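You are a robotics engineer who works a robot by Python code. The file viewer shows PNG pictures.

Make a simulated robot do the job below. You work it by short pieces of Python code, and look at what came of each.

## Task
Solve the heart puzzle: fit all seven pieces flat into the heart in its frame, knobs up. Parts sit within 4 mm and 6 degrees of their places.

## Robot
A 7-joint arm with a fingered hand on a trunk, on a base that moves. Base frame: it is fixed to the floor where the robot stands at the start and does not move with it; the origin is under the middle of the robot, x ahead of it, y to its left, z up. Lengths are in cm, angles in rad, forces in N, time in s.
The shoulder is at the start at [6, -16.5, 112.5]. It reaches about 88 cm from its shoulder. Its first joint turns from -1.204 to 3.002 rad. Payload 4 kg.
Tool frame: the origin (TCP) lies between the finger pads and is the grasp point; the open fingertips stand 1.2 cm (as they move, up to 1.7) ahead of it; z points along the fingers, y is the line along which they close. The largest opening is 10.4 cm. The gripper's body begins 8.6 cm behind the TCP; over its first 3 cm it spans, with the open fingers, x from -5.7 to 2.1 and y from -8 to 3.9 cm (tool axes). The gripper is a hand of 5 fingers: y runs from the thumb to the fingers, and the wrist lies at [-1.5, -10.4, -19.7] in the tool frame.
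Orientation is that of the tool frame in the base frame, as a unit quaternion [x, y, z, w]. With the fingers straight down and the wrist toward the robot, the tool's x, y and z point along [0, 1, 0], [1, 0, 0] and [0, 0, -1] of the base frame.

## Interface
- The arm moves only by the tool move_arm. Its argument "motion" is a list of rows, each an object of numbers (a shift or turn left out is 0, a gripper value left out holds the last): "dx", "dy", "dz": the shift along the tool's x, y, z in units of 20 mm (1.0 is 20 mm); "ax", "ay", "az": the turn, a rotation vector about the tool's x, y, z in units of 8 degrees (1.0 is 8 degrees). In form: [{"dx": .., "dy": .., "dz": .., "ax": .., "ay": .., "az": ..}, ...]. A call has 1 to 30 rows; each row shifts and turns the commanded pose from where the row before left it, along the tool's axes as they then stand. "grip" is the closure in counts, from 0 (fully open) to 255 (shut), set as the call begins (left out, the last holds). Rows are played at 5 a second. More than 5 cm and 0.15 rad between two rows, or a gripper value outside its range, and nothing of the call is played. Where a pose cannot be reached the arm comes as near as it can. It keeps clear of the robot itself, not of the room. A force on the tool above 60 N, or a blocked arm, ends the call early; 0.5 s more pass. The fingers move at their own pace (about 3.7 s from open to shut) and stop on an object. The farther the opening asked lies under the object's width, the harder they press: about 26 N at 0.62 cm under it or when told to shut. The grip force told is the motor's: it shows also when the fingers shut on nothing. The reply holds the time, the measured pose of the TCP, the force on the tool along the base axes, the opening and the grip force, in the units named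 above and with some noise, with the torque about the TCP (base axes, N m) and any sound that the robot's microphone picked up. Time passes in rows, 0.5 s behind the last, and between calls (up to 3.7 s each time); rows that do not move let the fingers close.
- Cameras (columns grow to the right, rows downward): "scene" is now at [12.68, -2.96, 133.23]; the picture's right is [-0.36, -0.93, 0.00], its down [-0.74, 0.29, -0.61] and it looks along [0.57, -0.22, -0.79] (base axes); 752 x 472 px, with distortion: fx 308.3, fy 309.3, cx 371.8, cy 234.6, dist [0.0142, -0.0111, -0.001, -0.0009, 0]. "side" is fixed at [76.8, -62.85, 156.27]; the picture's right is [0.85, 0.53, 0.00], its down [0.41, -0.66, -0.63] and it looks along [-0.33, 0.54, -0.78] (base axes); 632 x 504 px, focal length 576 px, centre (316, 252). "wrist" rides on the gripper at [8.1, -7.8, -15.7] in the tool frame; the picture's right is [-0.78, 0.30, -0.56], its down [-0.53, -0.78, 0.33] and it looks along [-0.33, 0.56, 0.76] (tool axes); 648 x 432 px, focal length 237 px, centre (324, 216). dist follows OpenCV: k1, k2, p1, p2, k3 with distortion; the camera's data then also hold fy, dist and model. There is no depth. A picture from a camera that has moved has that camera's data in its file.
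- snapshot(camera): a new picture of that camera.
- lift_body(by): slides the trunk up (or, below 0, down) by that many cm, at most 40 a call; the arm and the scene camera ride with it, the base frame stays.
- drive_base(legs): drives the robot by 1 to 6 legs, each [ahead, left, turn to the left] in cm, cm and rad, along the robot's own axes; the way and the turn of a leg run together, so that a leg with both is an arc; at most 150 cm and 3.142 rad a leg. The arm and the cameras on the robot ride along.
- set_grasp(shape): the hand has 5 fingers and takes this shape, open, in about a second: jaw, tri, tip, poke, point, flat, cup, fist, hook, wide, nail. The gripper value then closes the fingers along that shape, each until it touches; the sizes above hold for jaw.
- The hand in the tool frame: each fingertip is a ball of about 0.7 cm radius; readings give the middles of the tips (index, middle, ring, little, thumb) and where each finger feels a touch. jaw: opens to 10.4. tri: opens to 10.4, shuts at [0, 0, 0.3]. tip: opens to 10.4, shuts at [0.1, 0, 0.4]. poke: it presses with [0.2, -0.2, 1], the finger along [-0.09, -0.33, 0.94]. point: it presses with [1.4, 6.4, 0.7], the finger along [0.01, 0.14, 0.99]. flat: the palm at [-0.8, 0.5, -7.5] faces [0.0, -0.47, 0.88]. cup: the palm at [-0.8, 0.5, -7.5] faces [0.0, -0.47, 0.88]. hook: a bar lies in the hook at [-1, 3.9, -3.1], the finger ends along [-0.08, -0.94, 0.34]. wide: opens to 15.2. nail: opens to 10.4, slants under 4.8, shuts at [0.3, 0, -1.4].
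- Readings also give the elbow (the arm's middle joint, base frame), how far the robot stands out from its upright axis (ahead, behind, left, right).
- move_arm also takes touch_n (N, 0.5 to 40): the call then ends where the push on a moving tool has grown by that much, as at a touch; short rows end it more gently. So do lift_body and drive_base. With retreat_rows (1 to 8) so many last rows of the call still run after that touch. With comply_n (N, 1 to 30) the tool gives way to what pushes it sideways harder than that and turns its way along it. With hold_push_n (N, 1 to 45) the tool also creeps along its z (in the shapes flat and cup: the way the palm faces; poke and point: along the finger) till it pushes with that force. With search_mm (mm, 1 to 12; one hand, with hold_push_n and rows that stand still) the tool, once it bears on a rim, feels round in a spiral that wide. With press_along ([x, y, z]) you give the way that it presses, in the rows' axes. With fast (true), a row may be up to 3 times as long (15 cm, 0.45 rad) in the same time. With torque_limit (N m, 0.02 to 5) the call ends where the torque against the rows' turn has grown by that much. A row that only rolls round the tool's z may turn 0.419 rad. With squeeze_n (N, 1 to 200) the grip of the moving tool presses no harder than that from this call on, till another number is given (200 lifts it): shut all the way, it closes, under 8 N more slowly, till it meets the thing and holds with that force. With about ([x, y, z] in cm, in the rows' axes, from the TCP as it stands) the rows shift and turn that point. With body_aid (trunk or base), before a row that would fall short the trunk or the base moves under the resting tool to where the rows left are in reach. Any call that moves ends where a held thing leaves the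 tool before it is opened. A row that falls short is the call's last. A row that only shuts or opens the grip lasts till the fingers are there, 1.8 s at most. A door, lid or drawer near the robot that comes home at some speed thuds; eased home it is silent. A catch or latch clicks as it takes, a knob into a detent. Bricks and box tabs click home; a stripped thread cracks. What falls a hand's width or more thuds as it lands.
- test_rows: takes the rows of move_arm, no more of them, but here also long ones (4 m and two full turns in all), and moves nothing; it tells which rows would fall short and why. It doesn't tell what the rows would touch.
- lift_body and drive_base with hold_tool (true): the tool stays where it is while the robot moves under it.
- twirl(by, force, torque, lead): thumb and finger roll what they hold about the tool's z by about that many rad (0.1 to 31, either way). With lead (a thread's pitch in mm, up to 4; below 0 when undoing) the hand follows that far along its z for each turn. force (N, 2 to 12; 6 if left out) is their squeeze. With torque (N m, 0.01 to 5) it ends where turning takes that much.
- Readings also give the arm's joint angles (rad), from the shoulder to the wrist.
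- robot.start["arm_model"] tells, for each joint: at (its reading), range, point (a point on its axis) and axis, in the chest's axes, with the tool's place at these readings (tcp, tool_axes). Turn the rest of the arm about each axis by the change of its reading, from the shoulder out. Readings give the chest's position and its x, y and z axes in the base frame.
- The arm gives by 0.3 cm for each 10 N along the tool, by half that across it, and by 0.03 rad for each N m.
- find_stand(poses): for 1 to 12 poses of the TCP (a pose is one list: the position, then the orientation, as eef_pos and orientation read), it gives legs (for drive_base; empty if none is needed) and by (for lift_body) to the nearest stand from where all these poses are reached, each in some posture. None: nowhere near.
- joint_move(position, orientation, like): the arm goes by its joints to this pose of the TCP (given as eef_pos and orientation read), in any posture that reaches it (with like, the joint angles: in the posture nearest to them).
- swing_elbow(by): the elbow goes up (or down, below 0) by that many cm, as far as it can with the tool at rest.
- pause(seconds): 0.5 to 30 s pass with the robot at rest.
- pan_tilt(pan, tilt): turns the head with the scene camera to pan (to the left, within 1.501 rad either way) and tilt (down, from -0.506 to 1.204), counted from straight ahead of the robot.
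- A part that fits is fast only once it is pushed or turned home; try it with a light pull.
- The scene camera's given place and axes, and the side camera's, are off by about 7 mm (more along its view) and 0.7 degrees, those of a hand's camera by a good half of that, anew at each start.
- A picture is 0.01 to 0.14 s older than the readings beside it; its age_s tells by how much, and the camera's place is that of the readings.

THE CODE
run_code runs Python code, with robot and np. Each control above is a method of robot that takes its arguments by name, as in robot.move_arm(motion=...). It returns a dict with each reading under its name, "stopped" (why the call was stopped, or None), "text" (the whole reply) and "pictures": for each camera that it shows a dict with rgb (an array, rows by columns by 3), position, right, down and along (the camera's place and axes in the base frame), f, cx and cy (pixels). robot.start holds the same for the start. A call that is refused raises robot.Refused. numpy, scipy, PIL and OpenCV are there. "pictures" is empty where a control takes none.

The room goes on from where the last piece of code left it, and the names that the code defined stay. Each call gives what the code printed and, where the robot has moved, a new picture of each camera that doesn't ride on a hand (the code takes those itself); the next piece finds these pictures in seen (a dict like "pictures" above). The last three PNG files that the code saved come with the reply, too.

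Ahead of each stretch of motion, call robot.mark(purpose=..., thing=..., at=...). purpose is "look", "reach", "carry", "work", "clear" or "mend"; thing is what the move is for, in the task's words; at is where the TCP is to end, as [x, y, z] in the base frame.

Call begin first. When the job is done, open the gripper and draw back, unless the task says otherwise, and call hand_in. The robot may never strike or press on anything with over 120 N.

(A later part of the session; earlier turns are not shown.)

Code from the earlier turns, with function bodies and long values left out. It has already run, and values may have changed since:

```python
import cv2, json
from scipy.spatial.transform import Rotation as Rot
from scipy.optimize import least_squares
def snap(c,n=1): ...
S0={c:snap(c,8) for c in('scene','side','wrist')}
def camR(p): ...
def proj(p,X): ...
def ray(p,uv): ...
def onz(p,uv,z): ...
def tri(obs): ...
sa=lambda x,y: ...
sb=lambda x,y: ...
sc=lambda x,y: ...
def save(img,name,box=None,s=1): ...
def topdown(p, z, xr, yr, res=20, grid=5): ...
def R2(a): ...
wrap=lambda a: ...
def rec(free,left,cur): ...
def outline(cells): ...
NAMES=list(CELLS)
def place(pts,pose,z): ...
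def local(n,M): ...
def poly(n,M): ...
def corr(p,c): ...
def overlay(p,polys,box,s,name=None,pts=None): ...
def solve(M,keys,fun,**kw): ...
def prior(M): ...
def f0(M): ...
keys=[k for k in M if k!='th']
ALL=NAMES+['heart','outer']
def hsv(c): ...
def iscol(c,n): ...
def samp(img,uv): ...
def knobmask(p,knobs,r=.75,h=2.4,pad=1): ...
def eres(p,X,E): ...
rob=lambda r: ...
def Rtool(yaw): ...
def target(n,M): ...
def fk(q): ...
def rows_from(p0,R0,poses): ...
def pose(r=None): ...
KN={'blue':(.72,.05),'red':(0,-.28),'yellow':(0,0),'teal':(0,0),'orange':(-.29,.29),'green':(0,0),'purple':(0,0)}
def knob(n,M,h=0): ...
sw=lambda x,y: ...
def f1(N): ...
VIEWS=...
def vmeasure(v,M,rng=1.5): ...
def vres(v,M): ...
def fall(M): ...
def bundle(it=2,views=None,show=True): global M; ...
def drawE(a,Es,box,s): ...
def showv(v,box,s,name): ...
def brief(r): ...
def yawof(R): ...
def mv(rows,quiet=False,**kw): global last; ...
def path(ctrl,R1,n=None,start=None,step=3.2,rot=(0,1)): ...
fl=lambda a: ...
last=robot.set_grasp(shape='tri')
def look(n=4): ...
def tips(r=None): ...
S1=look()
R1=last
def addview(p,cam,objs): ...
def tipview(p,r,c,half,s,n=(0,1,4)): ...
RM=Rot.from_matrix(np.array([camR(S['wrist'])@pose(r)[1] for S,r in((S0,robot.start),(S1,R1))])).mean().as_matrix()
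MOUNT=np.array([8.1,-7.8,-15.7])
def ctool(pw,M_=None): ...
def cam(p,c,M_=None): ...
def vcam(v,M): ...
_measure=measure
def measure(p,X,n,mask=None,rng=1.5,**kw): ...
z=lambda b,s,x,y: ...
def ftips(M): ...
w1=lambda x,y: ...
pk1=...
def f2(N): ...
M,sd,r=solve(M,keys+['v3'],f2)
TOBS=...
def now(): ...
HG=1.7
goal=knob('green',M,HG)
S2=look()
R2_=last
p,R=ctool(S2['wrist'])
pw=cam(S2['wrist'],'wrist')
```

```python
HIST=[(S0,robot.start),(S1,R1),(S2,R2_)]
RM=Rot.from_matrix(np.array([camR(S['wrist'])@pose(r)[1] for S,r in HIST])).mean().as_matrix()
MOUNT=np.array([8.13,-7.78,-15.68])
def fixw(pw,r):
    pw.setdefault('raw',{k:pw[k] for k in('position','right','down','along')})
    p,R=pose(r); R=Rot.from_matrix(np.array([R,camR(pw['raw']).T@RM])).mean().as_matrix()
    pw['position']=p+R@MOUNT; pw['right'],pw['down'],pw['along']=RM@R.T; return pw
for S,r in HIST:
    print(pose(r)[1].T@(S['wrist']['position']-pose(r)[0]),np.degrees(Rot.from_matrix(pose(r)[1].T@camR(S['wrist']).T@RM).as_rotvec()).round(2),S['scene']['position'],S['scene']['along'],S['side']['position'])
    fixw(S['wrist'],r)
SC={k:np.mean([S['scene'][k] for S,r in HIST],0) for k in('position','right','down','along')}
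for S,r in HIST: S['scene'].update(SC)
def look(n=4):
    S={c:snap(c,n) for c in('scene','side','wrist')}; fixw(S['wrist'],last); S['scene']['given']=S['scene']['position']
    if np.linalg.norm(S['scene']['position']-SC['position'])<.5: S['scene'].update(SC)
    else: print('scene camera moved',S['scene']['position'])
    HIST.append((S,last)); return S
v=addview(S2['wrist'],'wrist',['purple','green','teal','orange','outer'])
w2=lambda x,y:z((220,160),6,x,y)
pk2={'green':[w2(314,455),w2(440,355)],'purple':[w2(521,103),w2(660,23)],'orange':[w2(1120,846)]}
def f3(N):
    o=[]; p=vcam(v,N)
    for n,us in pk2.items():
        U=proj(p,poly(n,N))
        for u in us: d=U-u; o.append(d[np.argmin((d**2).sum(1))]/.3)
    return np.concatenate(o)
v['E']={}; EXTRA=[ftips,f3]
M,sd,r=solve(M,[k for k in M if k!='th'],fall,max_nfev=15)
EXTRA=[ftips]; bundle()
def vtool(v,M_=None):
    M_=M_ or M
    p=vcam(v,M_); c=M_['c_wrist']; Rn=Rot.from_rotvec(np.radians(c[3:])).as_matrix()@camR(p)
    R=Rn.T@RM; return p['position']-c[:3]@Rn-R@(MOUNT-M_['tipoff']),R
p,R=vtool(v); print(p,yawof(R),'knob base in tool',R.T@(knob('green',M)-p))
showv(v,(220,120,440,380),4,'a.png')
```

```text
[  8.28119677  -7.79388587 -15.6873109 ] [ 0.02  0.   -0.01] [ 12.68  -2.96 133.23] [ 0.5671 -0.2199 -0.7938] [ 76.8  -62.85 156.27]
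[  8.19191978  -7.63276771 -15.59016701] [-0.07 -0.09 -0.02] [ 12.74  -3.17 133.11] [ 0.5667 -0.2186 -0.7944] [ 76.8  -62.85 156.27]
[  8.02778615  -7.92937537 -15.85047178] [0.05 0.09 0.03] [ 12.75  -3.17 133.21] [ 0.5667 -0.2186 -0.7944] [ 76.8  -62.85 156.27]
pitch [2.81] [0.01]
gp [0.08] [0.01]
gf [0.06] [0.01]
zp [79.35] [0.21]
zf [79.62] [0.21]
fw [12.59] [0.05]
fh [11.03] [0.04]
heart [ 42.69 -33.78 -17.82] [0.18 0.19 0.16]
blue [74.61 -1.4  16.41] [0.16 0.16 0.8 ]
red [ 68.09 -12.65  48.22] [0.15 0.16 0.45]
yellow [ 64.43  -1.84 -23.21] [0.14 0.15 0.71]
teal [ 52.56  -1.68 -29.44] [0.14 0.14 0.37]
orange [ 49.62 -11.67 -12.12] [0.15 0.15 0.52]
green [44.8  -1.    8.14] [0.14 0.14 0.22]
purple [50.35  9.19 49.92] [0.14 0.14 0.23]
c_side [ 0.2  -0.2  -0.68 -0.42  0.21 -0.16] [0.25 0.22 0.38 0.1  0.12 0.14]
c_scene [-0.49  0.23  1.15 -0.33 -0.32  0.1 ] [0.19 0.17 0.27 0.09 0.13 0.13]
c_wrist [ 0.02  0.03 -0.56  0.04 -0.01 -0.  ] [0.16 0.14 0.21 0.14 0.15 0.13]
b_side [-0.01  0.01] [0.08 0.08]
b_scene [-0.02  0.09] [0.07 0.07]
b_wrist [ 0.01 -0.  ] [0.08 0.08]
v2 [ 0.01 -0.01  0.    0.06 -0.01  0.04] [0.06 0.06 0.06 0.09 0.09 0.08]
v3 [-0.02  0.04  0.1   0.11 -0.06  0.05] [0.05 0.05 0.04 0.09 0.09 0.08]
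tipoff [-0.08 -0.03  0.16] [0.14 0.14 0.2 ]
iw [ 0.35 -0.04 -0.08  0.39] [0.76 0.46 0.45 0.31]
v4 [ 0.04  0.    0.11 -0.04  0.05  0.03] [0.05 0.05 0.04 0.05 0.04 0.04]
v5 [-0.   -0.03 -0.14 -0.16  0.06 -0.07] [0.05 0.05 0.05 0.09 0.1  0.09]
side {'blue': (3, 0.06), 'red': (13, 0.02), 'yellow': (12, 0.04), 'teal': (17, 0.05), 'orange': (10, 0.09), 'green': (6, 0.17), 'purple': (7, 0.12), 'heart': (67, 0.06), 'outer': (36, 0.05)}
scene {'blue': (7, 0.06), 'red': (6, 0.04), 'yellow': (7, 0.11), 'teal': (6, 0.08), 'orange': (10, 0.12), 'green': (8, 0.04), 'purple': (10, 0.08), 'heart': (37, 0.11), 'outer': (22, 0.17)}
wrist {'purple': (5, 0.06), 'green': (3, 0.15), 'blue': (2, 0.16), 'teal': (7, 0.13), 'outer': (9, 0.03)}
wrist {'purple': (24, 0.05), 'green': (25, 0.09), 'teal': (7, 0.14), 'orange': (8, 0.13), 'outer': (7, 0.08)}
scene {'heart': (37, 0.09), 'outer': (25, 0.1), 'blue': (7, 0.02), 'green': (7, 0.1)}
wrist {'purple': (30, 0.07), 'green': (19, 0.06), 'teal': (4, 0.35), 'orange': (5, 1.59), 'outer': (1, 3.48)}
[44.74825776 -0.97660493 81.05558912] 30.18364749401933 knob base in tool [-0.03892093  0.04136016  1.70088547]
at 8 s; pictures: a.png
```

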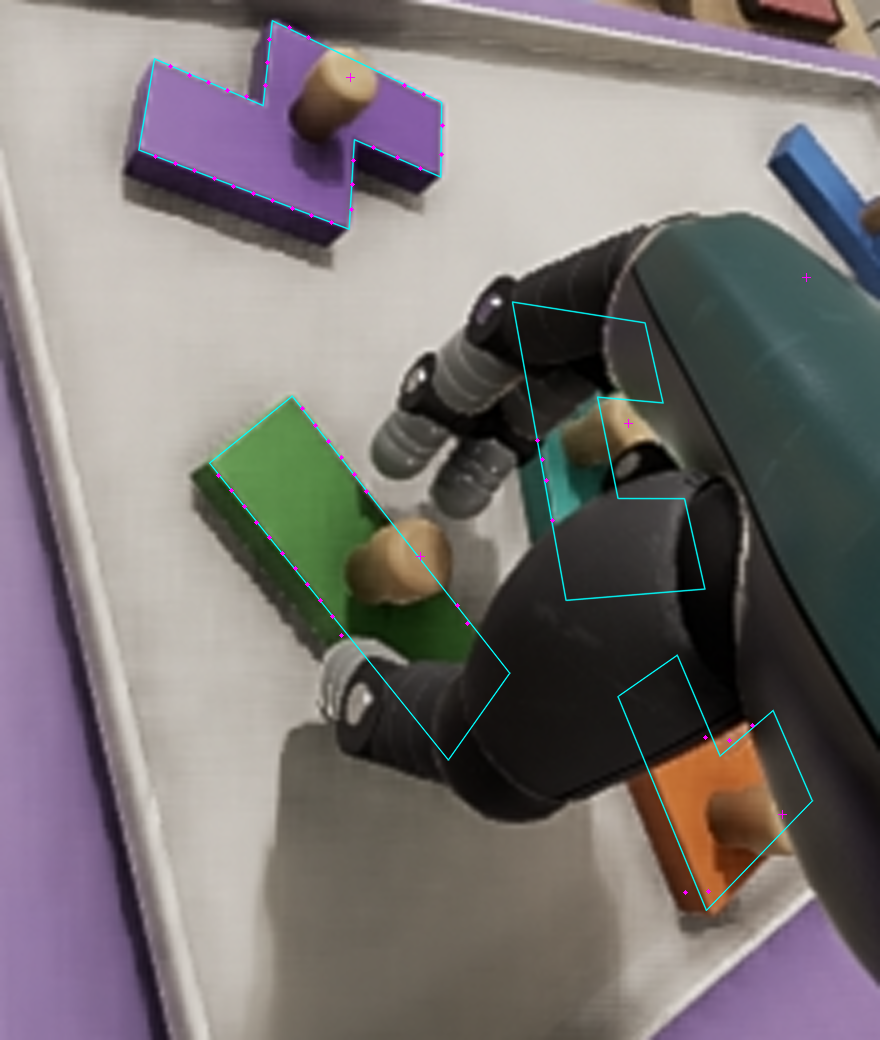

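```python
HM=np.zeros((432,648),np.uint8)
cv2.fillPoly(HM,[(np.array([(745,440),(742,385),(770,346),(825,342),(1080,530),(1296,550),(1296,864),(915,864),(918,770),(850,700),(812,610),(810,480),(770,470)])/2).astype(np.int32)],1)
for w in VIEWS:
    if w['cam']=='wrist': w['mask']=HM
del pk2['orange']; v['objs']=['purple','green','blue']; v['E']={}; EXTRA=[ftips,f3]
M,sd,r=solve(M,[k for k in M if k!='th'],fall,max_nfev=15)
EXTRA=[ftips]; bundle(show=False); v['objs']=['purple','green','blue','orange','teal']; bundle(1)
p,R=vtool(v); e=R.T@(knob('green',M)-p); print(p,yawof(R),'knob base in tool',e)
showv(v,(220,120,440,380),4,'a.png')
if np.abs(e[:2]).max()<.2:
    mv([{}]*6,grip=255,squeeze_n=10)
    S3=look()
    overlay(vcam(v,M)|{'rgb':S3['wrist']['rgb']},[poly(n,M) for n in ('green','purple')],(220,160,420,340),6,'b.png',p+np.array(last['fingertips'])@R.T);
```

```text
pitch [2.8] [0.01]
gp [0.09] [0.01]
gf [0.06] [0.01]
zp [79.43] [0.21]
zf [79.67] [0.21]
fw [12.56] [0.05]
fh [11.] [0.04]
heart [ 42.71 -33.69 -17.85] [0.18 0.19 0.16]
blue [74.57 -1.4  16.14] [0.16 0.16 0.66]
red [ 68.05 -12.63  48.18] [0.15 0.16 0.45]
yellow [ 64.41  -1.84 -23.23] [0.14 0.15 0.71]
teal [ 52.55  -1.66 -29.41] [0.14 0.14 0.37]
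orange [ 49.63 -11.64 -12.47] [0.15 0.14 0.47]
green [44.84 -0.98  8.13] [0.14 0.14 0.21]
purple [50.37  9.19 49.83] [0.14 0.14 0.22]
c_side [ 0.17 -0.19 -0.47 -0.38  0.24 -0.15] [0.25 0.22 0.37 0.1  0.12 0.13]
c_scene [-0.56  0.19  1.25 -0.33 -0.31  0.14] [0.18 0.17 0.27 0.09 0.12 0.13]
c_wrist [ 0.08  0.04 -0.45  0.1  -0.08  0.07] [0.16 0.14 0.21 0.13 0.13 0.13]
b_side [-0.    0.02] [0.08 0.08]
b_scene [-0.01  0.09] [0.07 0.07]
b_wrist [ 0.01 -0.01] [0.08 0.08]
v2 [ 0.01 -0.   -0.01  0.01  0.02  0.01] [0.06 0.06 0.06 0.09 0.09 0.08]
v3 [-0.02 -0.    0.04  0.02 -0.04  0.02] [0.05 0.04 0.04 0.09 0.09 0.08]
tipoff [-0.08  0.01  0.12] [0.14 0.14 0.19]
iw [ 0.32 -0.13  0.05  0.39] [0.75 0.45 0.44 0.3 ]
v4 [ 0.03 -0.    0.11 -0.04  0.05  0.04] [0.05 0.05 0.04 0.05 0.04 0.04]
v5 [ 0.    0.   -0.07 -0.   -0.01  0.02] [0.05 0.04 0.05 0.09 0.09 0.08]
side {'blue': (3, 0.1), 'red': (13, 0.02), 'yellow': (12, 0.04), 'teal': (17, 0.06), 'orange': (10, 0.11), 'green': (6, 0.15), 'purple': (6, 0.1), 'heart': (67, 0.07), 'outer': (36, 0.05)}
scene {'blue': (7, 0.04), 'red': (6, 0.04), 'yellow': (7, 0.1), 'teal': (6, 0.11), 'orange': (10, 0.05), 'green': (9, 0.06), 'purple': (11, 0.07), 'heart': (37, 0.11), 'outer': (22, 0.16)}
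wrist {'purple': (5, 0.04), 'green': (3, 0.1), 'blue': (2, 0.14), 'teal': (7, 0.08), 'outer': (8, 0.05)}
wrist {'purple': (24, 0.04), 'green': (23, 0.05), 'teal': (7, 0.04), 'orange': (8, 0.17), 'outer': (6, 0.02)}
scene {'heart': (37, 0.09), 'outer': (25, 0.11), 'blue': (7, 0.05), 'green': (8, 0.08)}
wrist {'purple': (30, 0.05), 'green': (22, 0.09), 'blue': (12, 0.05), 'orange': (10, 0.03), 'teal': (5, 0.1)}
[44.83250211 -0.93053592 81.02670861] 30.230582713108014 knob base in tool [-0.04347213 -0.01447376  1.59893507]
{'stopped': None, 'time_s': 10.8, 'eef_pos': [44.94, -0.82, 81.13], 'orientation': [0.498, 0.867, -0.002, 0.001], 'ft_force': [-0.9, 0.9, -0.1], 'mean force': [0.03, 0.06, 0.19], 'wrist_torque': [-0.04, 0.03, 0.0], 'gripper_width': 0.83, 'grasp_force': 9.3, 'shape': 'tri', 'fingertips': [[0.92, 0.98, 0.41], [-0.86, 0.8, 0.42], [-2.44, -0.51, -6.66], [-3.65, -0.52, -7.07], [0.14, -1.29, 0.41]], 'touch': [[0.59, 0.56, 0.37], [-0.51, 0.49, 0.23], None, None, [0.1, -0.87, 0.29]], 'joint angles': [1.548, 0.712, -1.953, 2.19, 0.667, -0.984, 1.283], 'elbow': [32.91, -37.34, 111.18], "joints allow a turn about the tool's z of": [1.92, -0.524], 'robot x, y, heading': [0.06, 0.22, 0.002], 'chest position': [0.24, -0.13, 112.43]} yaw 30.25 tilt [-0.01 -0.26]
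at 11 s; pictures: scene, side, a.png, b.png
```

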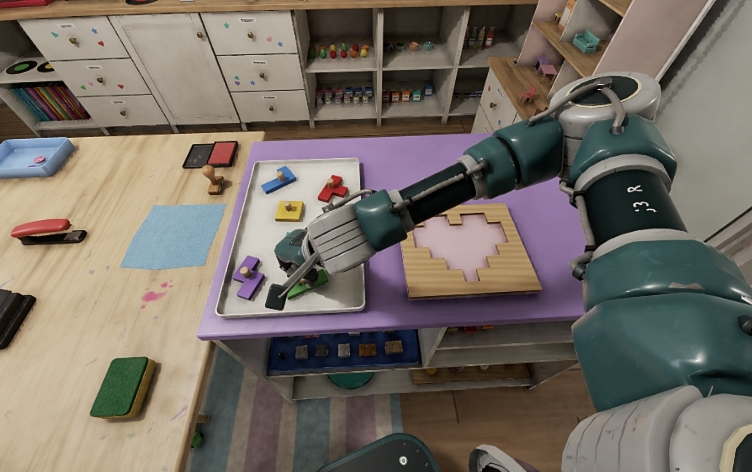

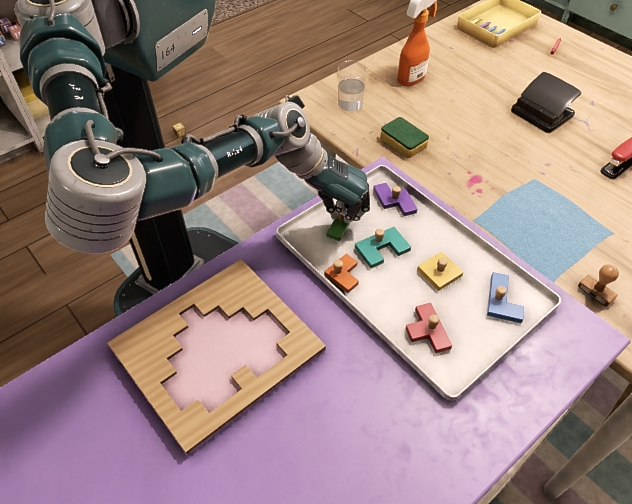

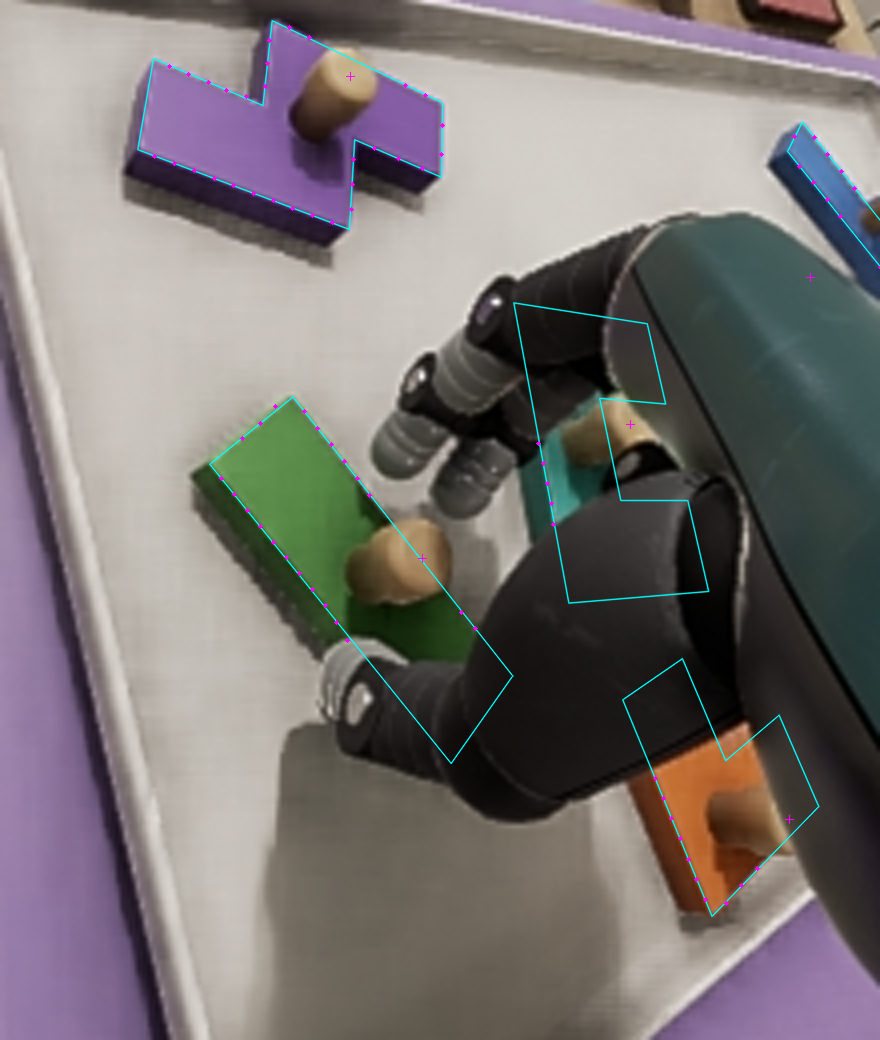

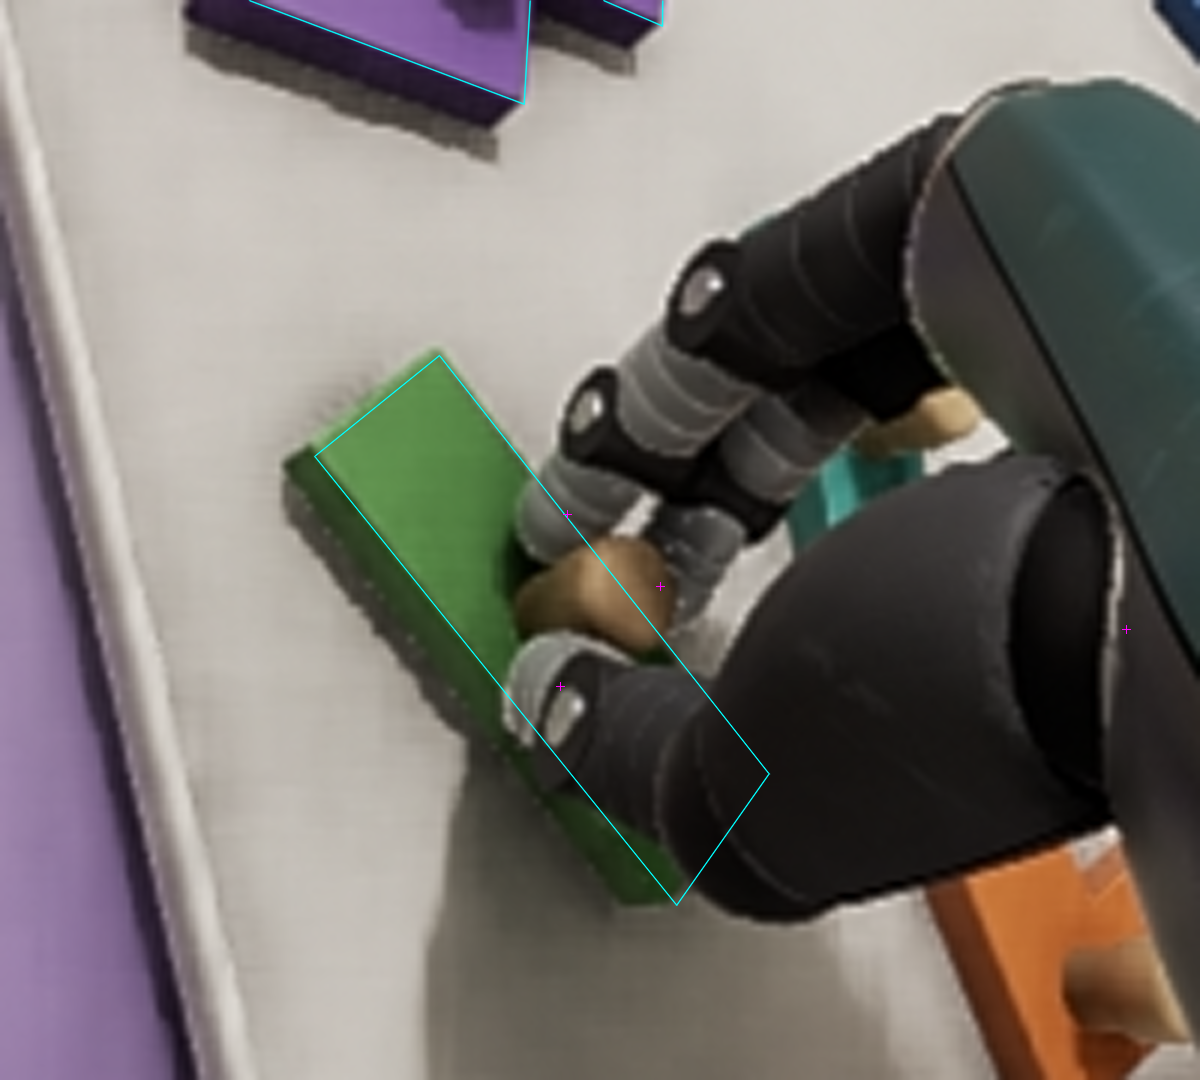

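```python
TH=1.0; PLACED={}; ONTRAY=list(NAMES); ZPL=M['zf'][0]+.4
def T4(p,R): T=np.eye(4);T[:3,:3]=R;T[:3,3]=p;return T
def Tpiece(ps,zz): return T4([ps[0],ps[1],zz],Rot.from_euler('z',ps[2]-90,degrees=True).as_matrix())
def dT(d): return T4(d[:3],Rot.from_rotvec(np.radians(d[3:])).as_matrix())
def tp(T,P2,zz=0): return np.c_[P2,np.full(len(P2),zz)]@T[:3,:3].T+T[:3,3]
def pose3(T): return np.r_[T[:2,3],wrap(np.degrees(np.arctan2(T[1,0],T[0,0]))+90)]
HM2=HM.copy()
cv2.fillPoly(HM2,[np.array([w2(*u) for u in [(950,112),(780,195),(690,245),(660,320),(560,400),(555,455),(512,500),(515,635),(498,700),(535,790),(600,810),(660,855),(760,922),(1110,830)]]).round().astype(np.int32)],1)
def handmask(p,Tt,r):
    m=np.zeros(p['rgb'].shape[:2],np.uint8); f=np.array(r['fingertips'])
    segs=[(f[0],f[0]+[.2,2.6,-3.5],.85),(f[1],f[1]+[0,2.9,-3.5],.85),(f[0]+[.2,2.6,-3.5],[1.2,2.6,-8],1.1),(f[1]+[0,2.9,-3.5],[-.8,2.6,-8],1.1),(f[4],f[4]+[.2,-2.5,-4.5],1.),(f[4]+[.2,-2.5,-4.5],[0,-3.5,-9],1.6),
      (f[2],[-2.6,1.8,-4],1.2),(f[3],[-4,1.5,-4.8],1.2),([-2.6,1.8,-4],[-2.8,2.5,-8],1.1),([-4,1.5,-4.8],[-4.6,2,-8.5],1.1),([-3.3,1.6,-9],[-2,-6,-14],2.5),([0,1.6,-9],[-1,-6,-14],2.5),([-1.5,-6,-14],[-1.5,-10.4,-19.7],3.6)]
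    for a,b,rad in segs:
        for t in np.linspace(0,1,12):
            X=Tt[:3,:3]@((1-t)*np.array(a)+t*np.array(b))+Tt[:3,3]; d=(X-p['position'])@p['along']
            cv2.circle(m,tuple(int(x) for x in proj(p,X)[0].round()),int(round(rad*p['f']/d)),1,-1)
    return m
def locate(S,r,held=None,G=None,gs=(.15,.15,.02,.3,.3,2),free=(),cams=('wrist',),pic=None,rngs=(2.5,1.5,1.2),verbose=True):
    """tool pose from the wrist picture; G: held piece in the tool frame; free: lying pieces whose pose is refitted"""
    v=dict(cam='wrist',p=S['wrist'],key='vv'); N=dict(M); N['vv']=np.zeros(6); N['g']=np.zeros(6); N['vs']=np.zeros(6)
    st={n:Tpiece(M[n],M['zp'][0]) for n in ONTRAY if n!=held}; st.update({n:Tpiece(q,ZPL) for n,q in PLACED.items() if n!=held})
    for n in free: N['d_'+n]=np.zeros(3)
    def state(N):
        Tt=T4(*vtool(v,N)); Ts=dict(st)
        for n in free: d=N['d_'+n]; Ts[n]=st[n]@dT(np.r_[d[:2],0,0,0,d[2]])
        if held: Ts[held]=Tt@G@dT(N['g'])
        X={n:tp(T,local(n,M)) for n,T in Ts.items()}; X['heart']=poly('heart',M); X['outer']=poly('outer',M)
        C={c:(vcam(v,N) if c=='wrist' else corr(cam(S[c],c),N['vs']) if c=='scene' else cam(S[c],c)) for c in cams}
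        return Tt,Ts,X,C
    def res(N):
        Tt,Ts,X,C=state(N); return {(c,n):eres(C[c],X[n],E)-M['b_'+c][E[:,4].astype(int)] for (c,n),E in Es.items()}
    def f(N): return np.concatenate([N['vv']/[.08,.08,.08,.12,.12,.12],N['vs']/[.06,.06,.06,.08,.08,.08],N['g']/gs]+[N['d_'+n]/[.15,.15,2] for n in free]+[rob(x/.2) for x in res(N).values()])
    for rng in rngs:
        Tt,Ts,X,C=state(N); Es={}
        for c,p in C.items():
            m=knobmask(p,[tp(T,np.array([KN[n]]))[0] for n,T in Ts.items()],h=2.1,pad=0)|((HM2 if held else HM) if c=='wrist' else handmask(p,Tt,r))
            m2=m.copy()
            if held:
                for zz in np.linspace(0,TH,8): cv2.fillPoly(m2,[proj(p,X[held]-[0,0,zz]).round().astype(np.int32)],1)
            m3=m2.copy()
            for n in PLACED:
                if n!=held: cv2.fillPoly(m3,[proj(p,X[n]).round().astype(np.int32)],1)
            for n in X:
                E=measure(p,X[n],n,m if n==held else m3 if n=='heart' else m2,rng if c=='wrist' else min(rng,1.3))
                if len(E): Es[c,n]=E
        N,sd,_=solve(N,['vv','vs','g']+['d_'+n for n in free],f,max_nfev=25)
    Tt,Ts,X,C=state(N)
    if verbose:
        print({c[:2]+':'+n:(len(x),round(float(np.median(np.abs(x))),2)) for (c,n),x in res(N).items()})
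        print('tool',Tt[:3,3].round(2),'yaw %.2f'%yawof(Tt),'eef',r['eef_pos'],'vv',N['vv'].round(2))
        if held: print('g',N['g'].round(2),'+-',sd['g'].round(2),'piece',pose3(Ts[held]).round(2),'z %.2f'%Ts[held][2,3],'tilt',np.degrees(Ts[held][:2,2]).round(2))
        for n in free: print(' ',n,N['d_'+n].round(2),'+-',sd['d_'+n].round(2))
    if pic:
        ims=[]
        for c,p in C.items():
            u=proj(p,Tt[:3,3]-[0,0,1.6])[0].astype(int); h,s={'wrist':(110,4),'side':(44,10),'scene':(40,11)}[c]; box=np.array([u[0]-h,u[1]-h,u[0]+h,u[1]+h])
            ims.append(drawE(overlay(p,list(X.values()),box,s),[E for (cc,n),E in Es.items() if cc==c],box,s))
        if len(ims)>1:
            side=np.vstack([cv2.resize(i,(440,440),interpolation=cv2.INTER_AREA) for i in (ims[1:]*2)[:2]]); ims=[ims[0],side]
        save(np.hstack(ims),pic)
    return Tt,Ts
def off(n,T):
    t=target(n,M); q=pose3(T); return np.r_[R2(np.radians(M['heart'][2]-90)).T@(q[:2]-t[:2])*10,wrap(q[2]-t[2])].round(2)   # mm along u, v; degrees
def arc(T0,T1,h0=7,h1=None,step=3.4):
    p0,p1=T0[:3,3],T1[:3,3]; a=p0+[0,0,h0]; b=p1.copy(); b[2]=a[2] if h1 is None else p1[2]+h1
    return path([a,a,b,b,p1],T1[:3,:3],start=(p0,T0[:3,:3]),step=step,rot=(.1,.92))
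inv=np.linalg.inv
n='green'
Tt,Ts=locate(S3,last,n,inv(T4(p,R))@Tpiece(M[n],M['zp'][0]))
G=inv(Tt)@Ts[n]; ONTRAY.remove(n)
Tg=Tpiece(target(n,M),M['zf'][0]+TH+.7)@inv(G); print(Tg[:3,3],yawof(Tg),np.degrees(Tg[:2,2]))
rows=arc(Tt,Tg); t=robot.test_rows(motion=rows); print(len(rows),t['text'])
if 'every row' in t['text']:
    robot.mark(purpose='carry',thing='green puzzle piece',at=fl(Tg[:3,3]-[0,0,1.3]))
    mv(rows); S=look()
    Tt,Ts=locate(S,last,n,G,gs=(.1,.1,.05,1,1,1),cams=('wrist','side','scene'),pic='a.png'); print(off(n,Ts[n]))
```

```text
{'wr:blue': (13, 0.06), 'wr:orange': (12, 0.05), 'wr:purple': (30, 0.05), 'wr:green': (17, 0.05)}
tool [44.86 -0.94 80.96] yaw 30.24 eef [44.94, -0.82, 81.13] vv [-0.09  0.1  -0.05 -0.02  0.04  0.05]
g [-0.08 -0.01  0.    0.05  0.09 -0.72] +- [0.01 0.02 0.02 0.26 0.29 0.32] piece [44.85 -0.91  7.42] z 79.37 tilt [-0.03 -0.1 ]
[ 44.42281332 -28.38287816  82.96888167] 4.970243811058443 [-0.2296     -0.23760731]
16 every row is in reach
fingertips at the last pose, as now bent (base frame): [[45.4, -27.3, 82.6], [45.4, -29.1, 82.6], [44.2, -30.8, 89.6], [44.3, -32.0, 90.1], [43.1, -28.3, 82.7]]
{'stopped': None, 'time_s': 14.5, 'eef_pos': [44.44, -28.33, 82.98], 'orientation': [0.675, 0.738, -0.001, -0.002], 'ft_force': [-1.2, -0.3, 0.8], 'wrist_torque': [-0.01, 0.03, -0.02], 'gripper_width': 0.62, 'grasp_force': 6.9, 'shape': 'tri', 'fingertips': [[0.9, 0.84, 0.39], [-0.88, 0.82, 0.41], [-2.52, -0.43, -6.57], [-3.65, -0.52, -7.07], [-0.01, -1.31, 0.3]], 'touch': [[0.57, 0.76, 0.6], [-0.57, 0.54, 0.08], None, None, [0.03, -0.87, 0.23]], 'joint angles': [1.62, 1.487, -1.977, 2.224, 0.815, -0.834, 0.951], 'elbow': [10.6, -50.59, 112.23], "joints allow a turn about the tool's z of": [2.094, -3.665], 'robot x, y, heading': [0.06, 0.22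, 0.002], 'chest position': [0.14, -0.3, 112.81]} yaw 5.11 tilt [-0.25  0.07]
scene camera moved [ 12.6   -3.36 133.62]
{'wr:red': (22, 0.12), 'wr:yellow': (6, 0.29), 'wr:teal': (36, 0.22), 'wr:orange': (37, 0.23), 'wr:green': (18, 0.07), 'wr:heart': (98, 0.1), 'wr:outer': (32, 0.36), 'si:blue': (2, 0.08), 'si:red': (13, 0.02), 'si:yellow': (14, 0.03), 'si:teal': (17, 0.06), 'si:orange': (11, 0.11), 'si:purple': (7, 0.11), 'si:green': (2, 0.57), 'si:heart': (55, 0.07), 'si:outer': (29, 0.08), 'sc:blue': (8, 0.03), 'sc:red': (6, 0.11), 'sc:yellow': (7, 0.05), 'sc:teal': (6, 0.05), 'sc:orange': (10, 0.08), 'sc:purple': (11, 0.04), 'sc:green': (4, 0.19), 'sc:heart': (20, 0.1), 'sc:outer': (18, 0.13)}
tool [ 44.39 -28.43  82.96] yaw 5.09 eef [44.44, -28.33, 82.98] vv [ 0.07  0.08 -0.12  0.16 -0.05  0.14]
g [-0.14  0.1   0.03  0.61  0.56 -0.38] +- [0.01 0.02 0.03 0.5  0.62 0.34] piece [ 44.53 -28.29 -18.11] z 81.39 tilt [-0.81 -0.81]
[-0.97  0.83 -0.26]
at 14 s; pictures: scene, side, a.png
```

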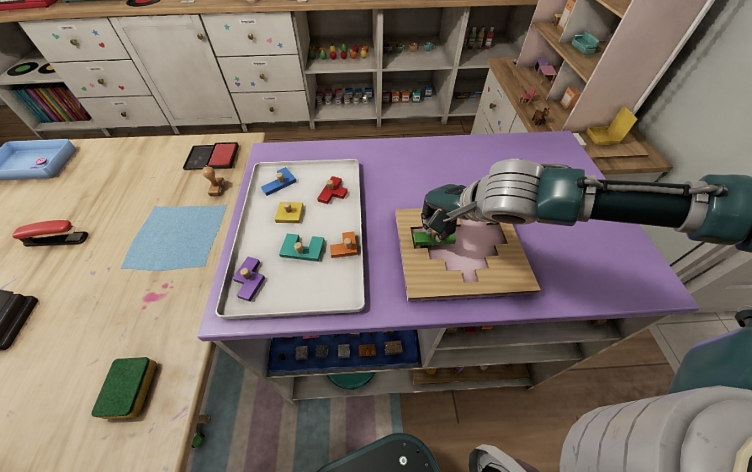

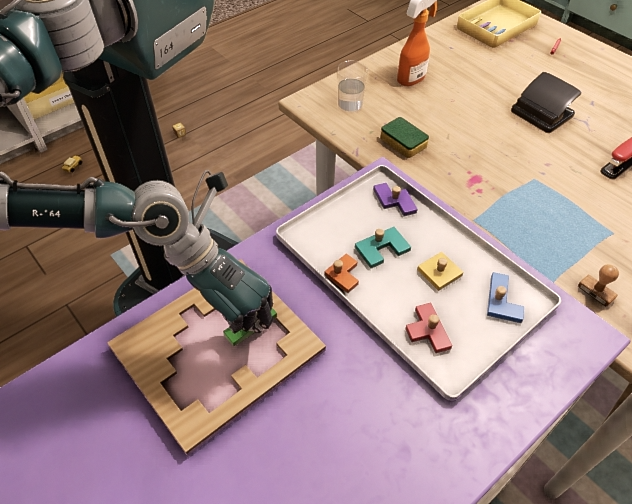

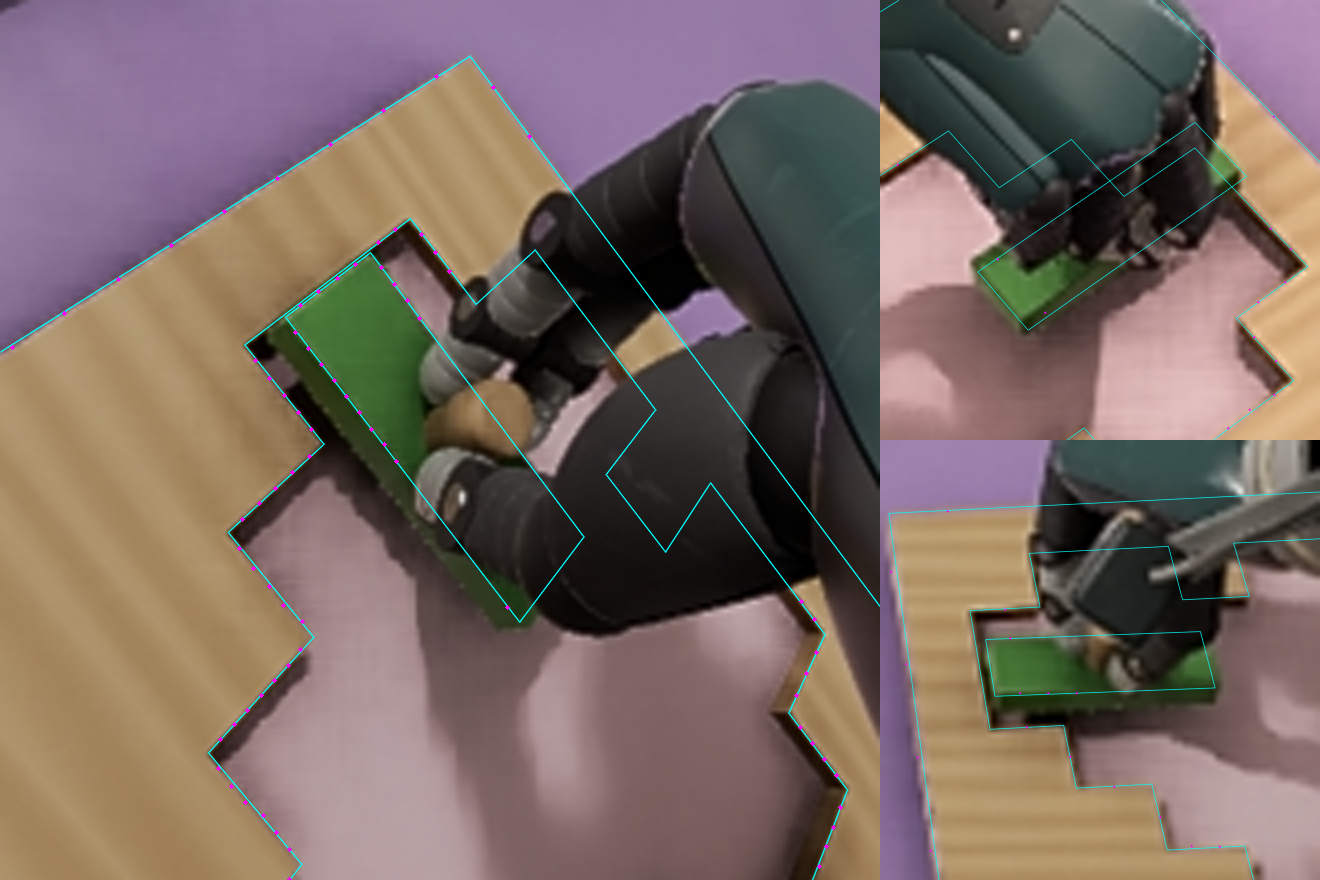

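```python
def gam(p,g=.7): return p|{'rgb':255*(np.clip(p['rgb'],0,255)/255)**g}
X=tp(Ts[n],local(n,M))
overlay(gam(cam(S['side'],'side')),[],(205,285,295,360),13,'a.png',X);
overlay(gam(cam(S['scene'],'scene')),[],(400,215,470,260),16,'b.png');
overlay(gam(cam(S['wrist'],'wrist')),[],(250,200,370,325),9,'c.png');
```

```text
at 14 s; pictures: a.png, b.png, c.png
```

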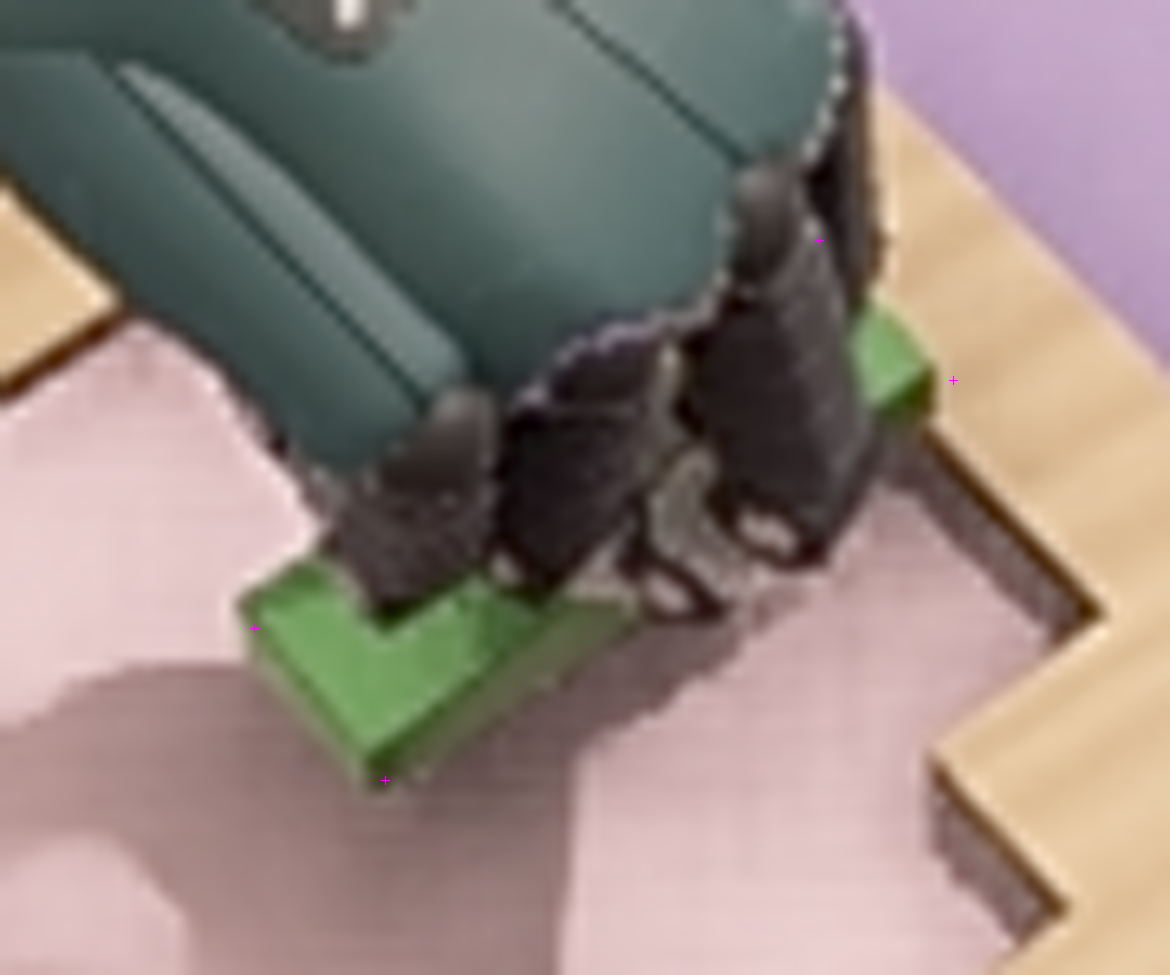

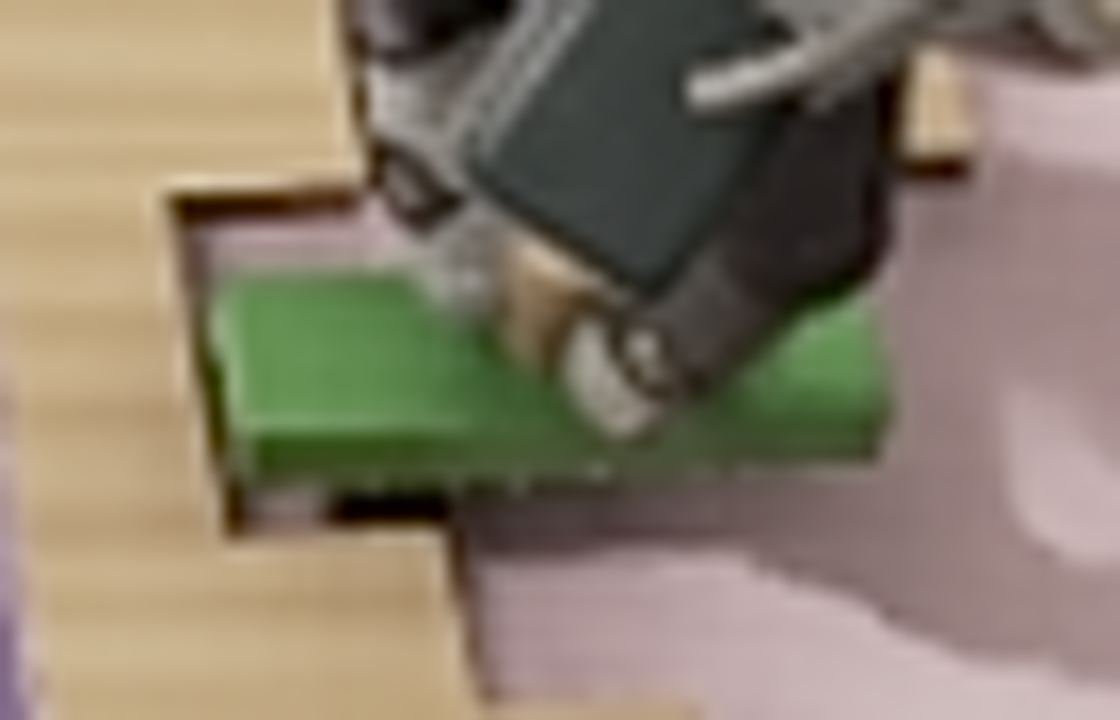

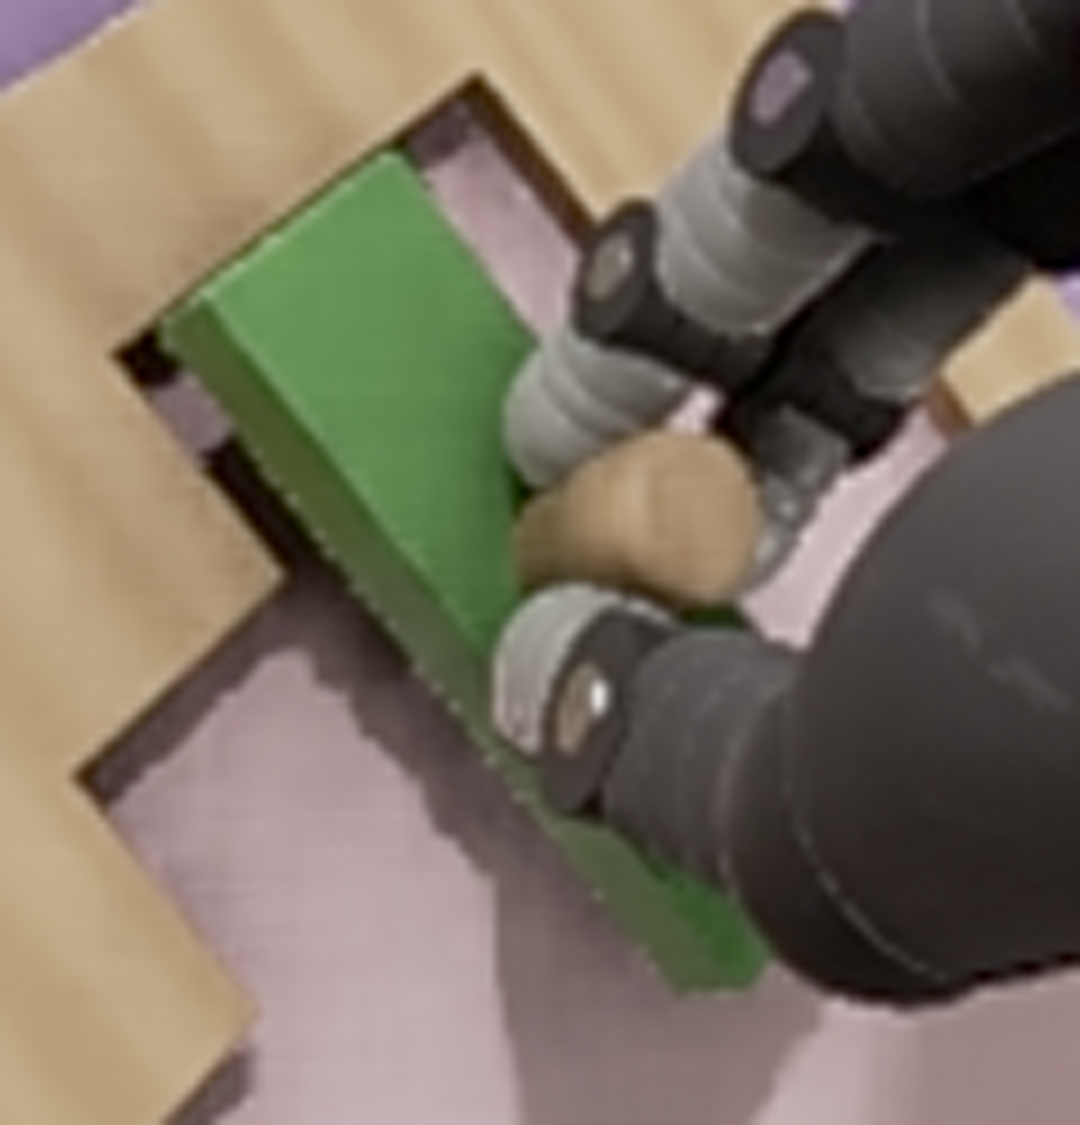

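```python
S4=S
def addhover(S,n,T):
    v=addview(S['wrist'],'wrist',[m for m in ONTRAY]+['heart','outer']); m=HM2.copy(); p=cam(S['wrist'],'wrist')
    for zz in np.linspace(0,TH,8): cv2.fillPoly(m,[proj(p,tp(T,local(n,M),-zz)).round().astype(np.int32)],1)
    for k,q in PLACED.items():
        cv2.fillPoly(m,[proj(p,place(local(k,M),q,ZPL)).round().astype(np.int32)],1); m|=knobmask(p,place(np.array([KN[k]]),q,ZPL))
    v['mask']=cv2.dilate(m,np.ones((3,3),np.uint8)); return v
v=addhover(S,n,Ts[n]); vmeasure(v,M,2.5); M,sd,r=solve(M,[k for k in M if k!='th'],fall,max_nfev=12); bundle(1)
ZPL=M['zf'][0]+.4
Tt,Ts=locate(S,last,n,G,gs=(.1,.1,.05,1,1,1))
pk={'side':[z((205,285),13,*u) for u in[(238,600),(373,752),(935,368)]],'wrist':[z((250,200),9,*u) for u in[(203,296),(395,148),(728,975)]]}
Tw=Tt.copy(); pw=vcam(v,M)
def f4(d):
    X=tp(Ts[n]@dT(d),local(n,M)); o=[d/[.5,.5,.5,5,5,5]]
    for c,us in pk.items():
        U=proj(pw if c=='wrist' else cam(S[c],c),X)
        for u in us: e=U-u; o.append(e[np.argmin((e**2).sum(1))]/.4)
    return np.concatenate(o)
d=least_squares(f4,np.zeros(6)).x; print(d.round(2),f4(d).round(1))
Tt,Ts=locate(S,last,n,inv(Tt)@Ts[n]@dT(d),gs=(.3,.3,.3,3,3,3),cams=('wrist','side','scene'),pic='a.png',rngs=(1.2,1.2)); print(off(n,Ts[n]))
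print((inv(Tt)@Ts[n])[:3,3],G[:3,3])
```

```text
pitch [2.8] [0.01]
gp [0.1] [0.01]
gf [0.06] [0.01]
zp [79.44] [0.2]
zf [79.64] [0.2]
fw [12.52] [0.03]
fh [11.] [0.02]
heart [ 42.79 -33.68 -17.75] [0.13 0.13 0.12]
blue [74.65 -1.37 16.12] [0.14 0.15 0.59]
red [ 68.1  -12.61  48.25] [0.13 0.14 0.3 ]
yellow [ 64.47  -1.82 -23.2 ] [0.13 0.14 0.58]
teal [ 52.64  -1.64 -29.61] [0.12 0.12 0.21]
orange [ 49.68 -11.6  -12.81] [0.12 0.12 0.2 ]
green [44.91 -0.98  8.13] [0.11 0.12 0.19]
purple [50.44  9.2  49.8 ] [0.12 0.13 0.19]
c_side [ 0.17 -0.04 -0.44 -0.31  0.28 -0.21] [0.21 0.2  0.24 0.08 0.1  0.1 ]
c_scene [-0.53  0.14  1.3  -0.34 -0.38  0.16] [0.14 0.16 0.19 0.08 0.1  0.1 ]
c_wrist [ 0.15  0.05 -0.38  0.31 -0.18  0.13] [0.14 0.12 0.18 0.09 0.11 0.1 ]
b_side [0.06 0.07] [0.07 0.08]
b_scene [0.02 0.12] [0.06 0.07]
b_wrist [0.03 0.06] [0.07 0.07]
v2 [ 0.01  0.    0.    0.02  0.01 -0.01] [0.06 0.05 0.06 0.08 0.08 0.07]
v3 [-0.02 -0.    0.06  0.03 -0.04  0.01] [0.05 0.04 0.04 0.08 0.09 0.07]
tipoff [-0.12  0.06  0.1 ] [0.12 0.11 0.19]
iw [ 0.15 -0.3  -0.51 -0.13] [0.53 0.37 0.32 0.08]
v4 [ 0.04 -0.    0.11 -0.04  0.04  0.04] [0.05 0.05 0.04 0.05 0.04 0.04]
v5 [-0.01 -0.01 -0.05 -0.   -0.01 -0.01] [0.04 0.04 0.04 0.08 0.08 0.07]
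v6 [ 0.02  0.01 -0.03  0.03 -0.    0.07] [0.05 0.05 0.05 0.08 0.07 0.07]
side {'blue': (3, 0.12), 'red': (13, 0.04), 'yellow': (12, 0.04), 'teal': (17, 0.04), 'orange': (10, 0.07), 'green': (6, 0.15), 'purple': (7, 0.1), 'heart': (67, 0.07), 'outer': (36, 0.03)}
scene {'blue': (7, 0.04), 'red': (6, 0.05), 'yellow': (7, 0.08), 'teal': (6, 0.08), 'orange': (10, 0.1), 'green': (9, 0.09), 'purple': (11, 0.08), 'heart': (37, 0.13), 'outer': (22, 0.12)}
wrist {'purple': (5, 0.04), 'green': (3, 0.1), 'blue': (2, 0.13), 'teal': (7, 0.12), 'outer': (8, 0.03)}
wrist {'purple': (23, 0.04), 'green': (23, 0.04), 'teal': (7, 0.17), 'orange': (8, 0.07), 'outer': (6, 0.04)}
scene {'heart': (37, 0.12), 'outer': (24, 0.11), 'blue': (7, 0.04), 'green': (8, 0.11)}
wrist {'purple': (30, 0.07), 'green': (23, 0.09), 'blue': (14, 0.05), 'orange': (10, 0.05), 'teal': (5, 0.2)}
wrist {'red': (21, 0.04), 'yellow': (6, 0.04), 'teal': (36, 0.09), 'orange': (37, 0.08), 'heart': (95, 0.1), 'outer': (33, 0.08)}
{'wr:red': (21, 0.04), 'wr:yellow': (7, 0.04), 'wr:teal': (37, 0.09), 'wr:orange': (38, 0.08), 'wr:green': (18, 0.07), 'wr:heart': (97, 0.1), 'wr:outer': (33, 0.08)}
tool [ 44.49 -28.44  82.91] yaw 5.06 eef [44.44, -28.33, 82.98] vv [ 0.02  0.01 -0.03  0.03 -0.    0.07]
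g [-0.13  0.11  0.03  0.75  0.33 -0.54] +- [0.01 0.03 0.05 0.53 0.76 0.41] piece [ 44.64 -28.31 -18.3 ] z 81.34 tilt [-0.79 -0.42]
[-0.02 -0.15  0.25  1.53 -0.45 -0.16] [-0.  -0.3  0.5  0.3 -0.1 -0.   1.2  1.7 -0.1  1.   2.  -0.2 -1.6 -1.4
 -0.3 -1.1  1.6  3.7]
{'wr:red': (21, 0.04), 'wr:yellow': (7, 0.04), 'wr:teal': (37, 0.09), 'wr:orange': (38, 0.08), 'wr:green': (19, 0.07), 'wr:heart': (97, 0.1), 'wr:outer': (33, 0.08), 'si:blue': (2, 0.09), 'si:red': (13, 0.04), 'si:yellow': (14, 0.04), 'si:teal': (17, 0.04), 'si:orange': (10, 0.07), 'si:purple': (7, 0.08), 'si:green': (2, 0.08), 'si:heart': (56, 0.09), 'si:outer': (28, 0.04), 'sc:blue': (8, 0.04), 'sc:red': (6, 0.1), 'sc:yellow': (7, 0.06), 'sc:teal': (6, 0.06), 'sc:orange': (10, 0.07), 'sc:purple': (11, 0.06), 'sc:green': (4, 0.13), 'sc:heart': (20, 0.07), 'sc:outer': (18, 0.1)}
tool [ 44.49 -28.44  82.91] yaw 5.06 eef [44.44, -28.33, 82.98] vv [ 0.02  0.01 -0.03  0.03 -0.    0.07]
g [ 0.01 -0.05  0.1  -2.93 -0.39 -0.32] +- [0.01 0.03 0.05 0.65 0.98 0.51] piece [ 44.44 -28.24 -18.79] z 81.69 tilt [ 0.79 -0.07]
[-0.72 -0.88 -1.04]
[ 0.20292281 -0.03008896  1.21865756] [0.03567778 0.01125058 1.59742582]
at 14 s; pictures: a.png
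```

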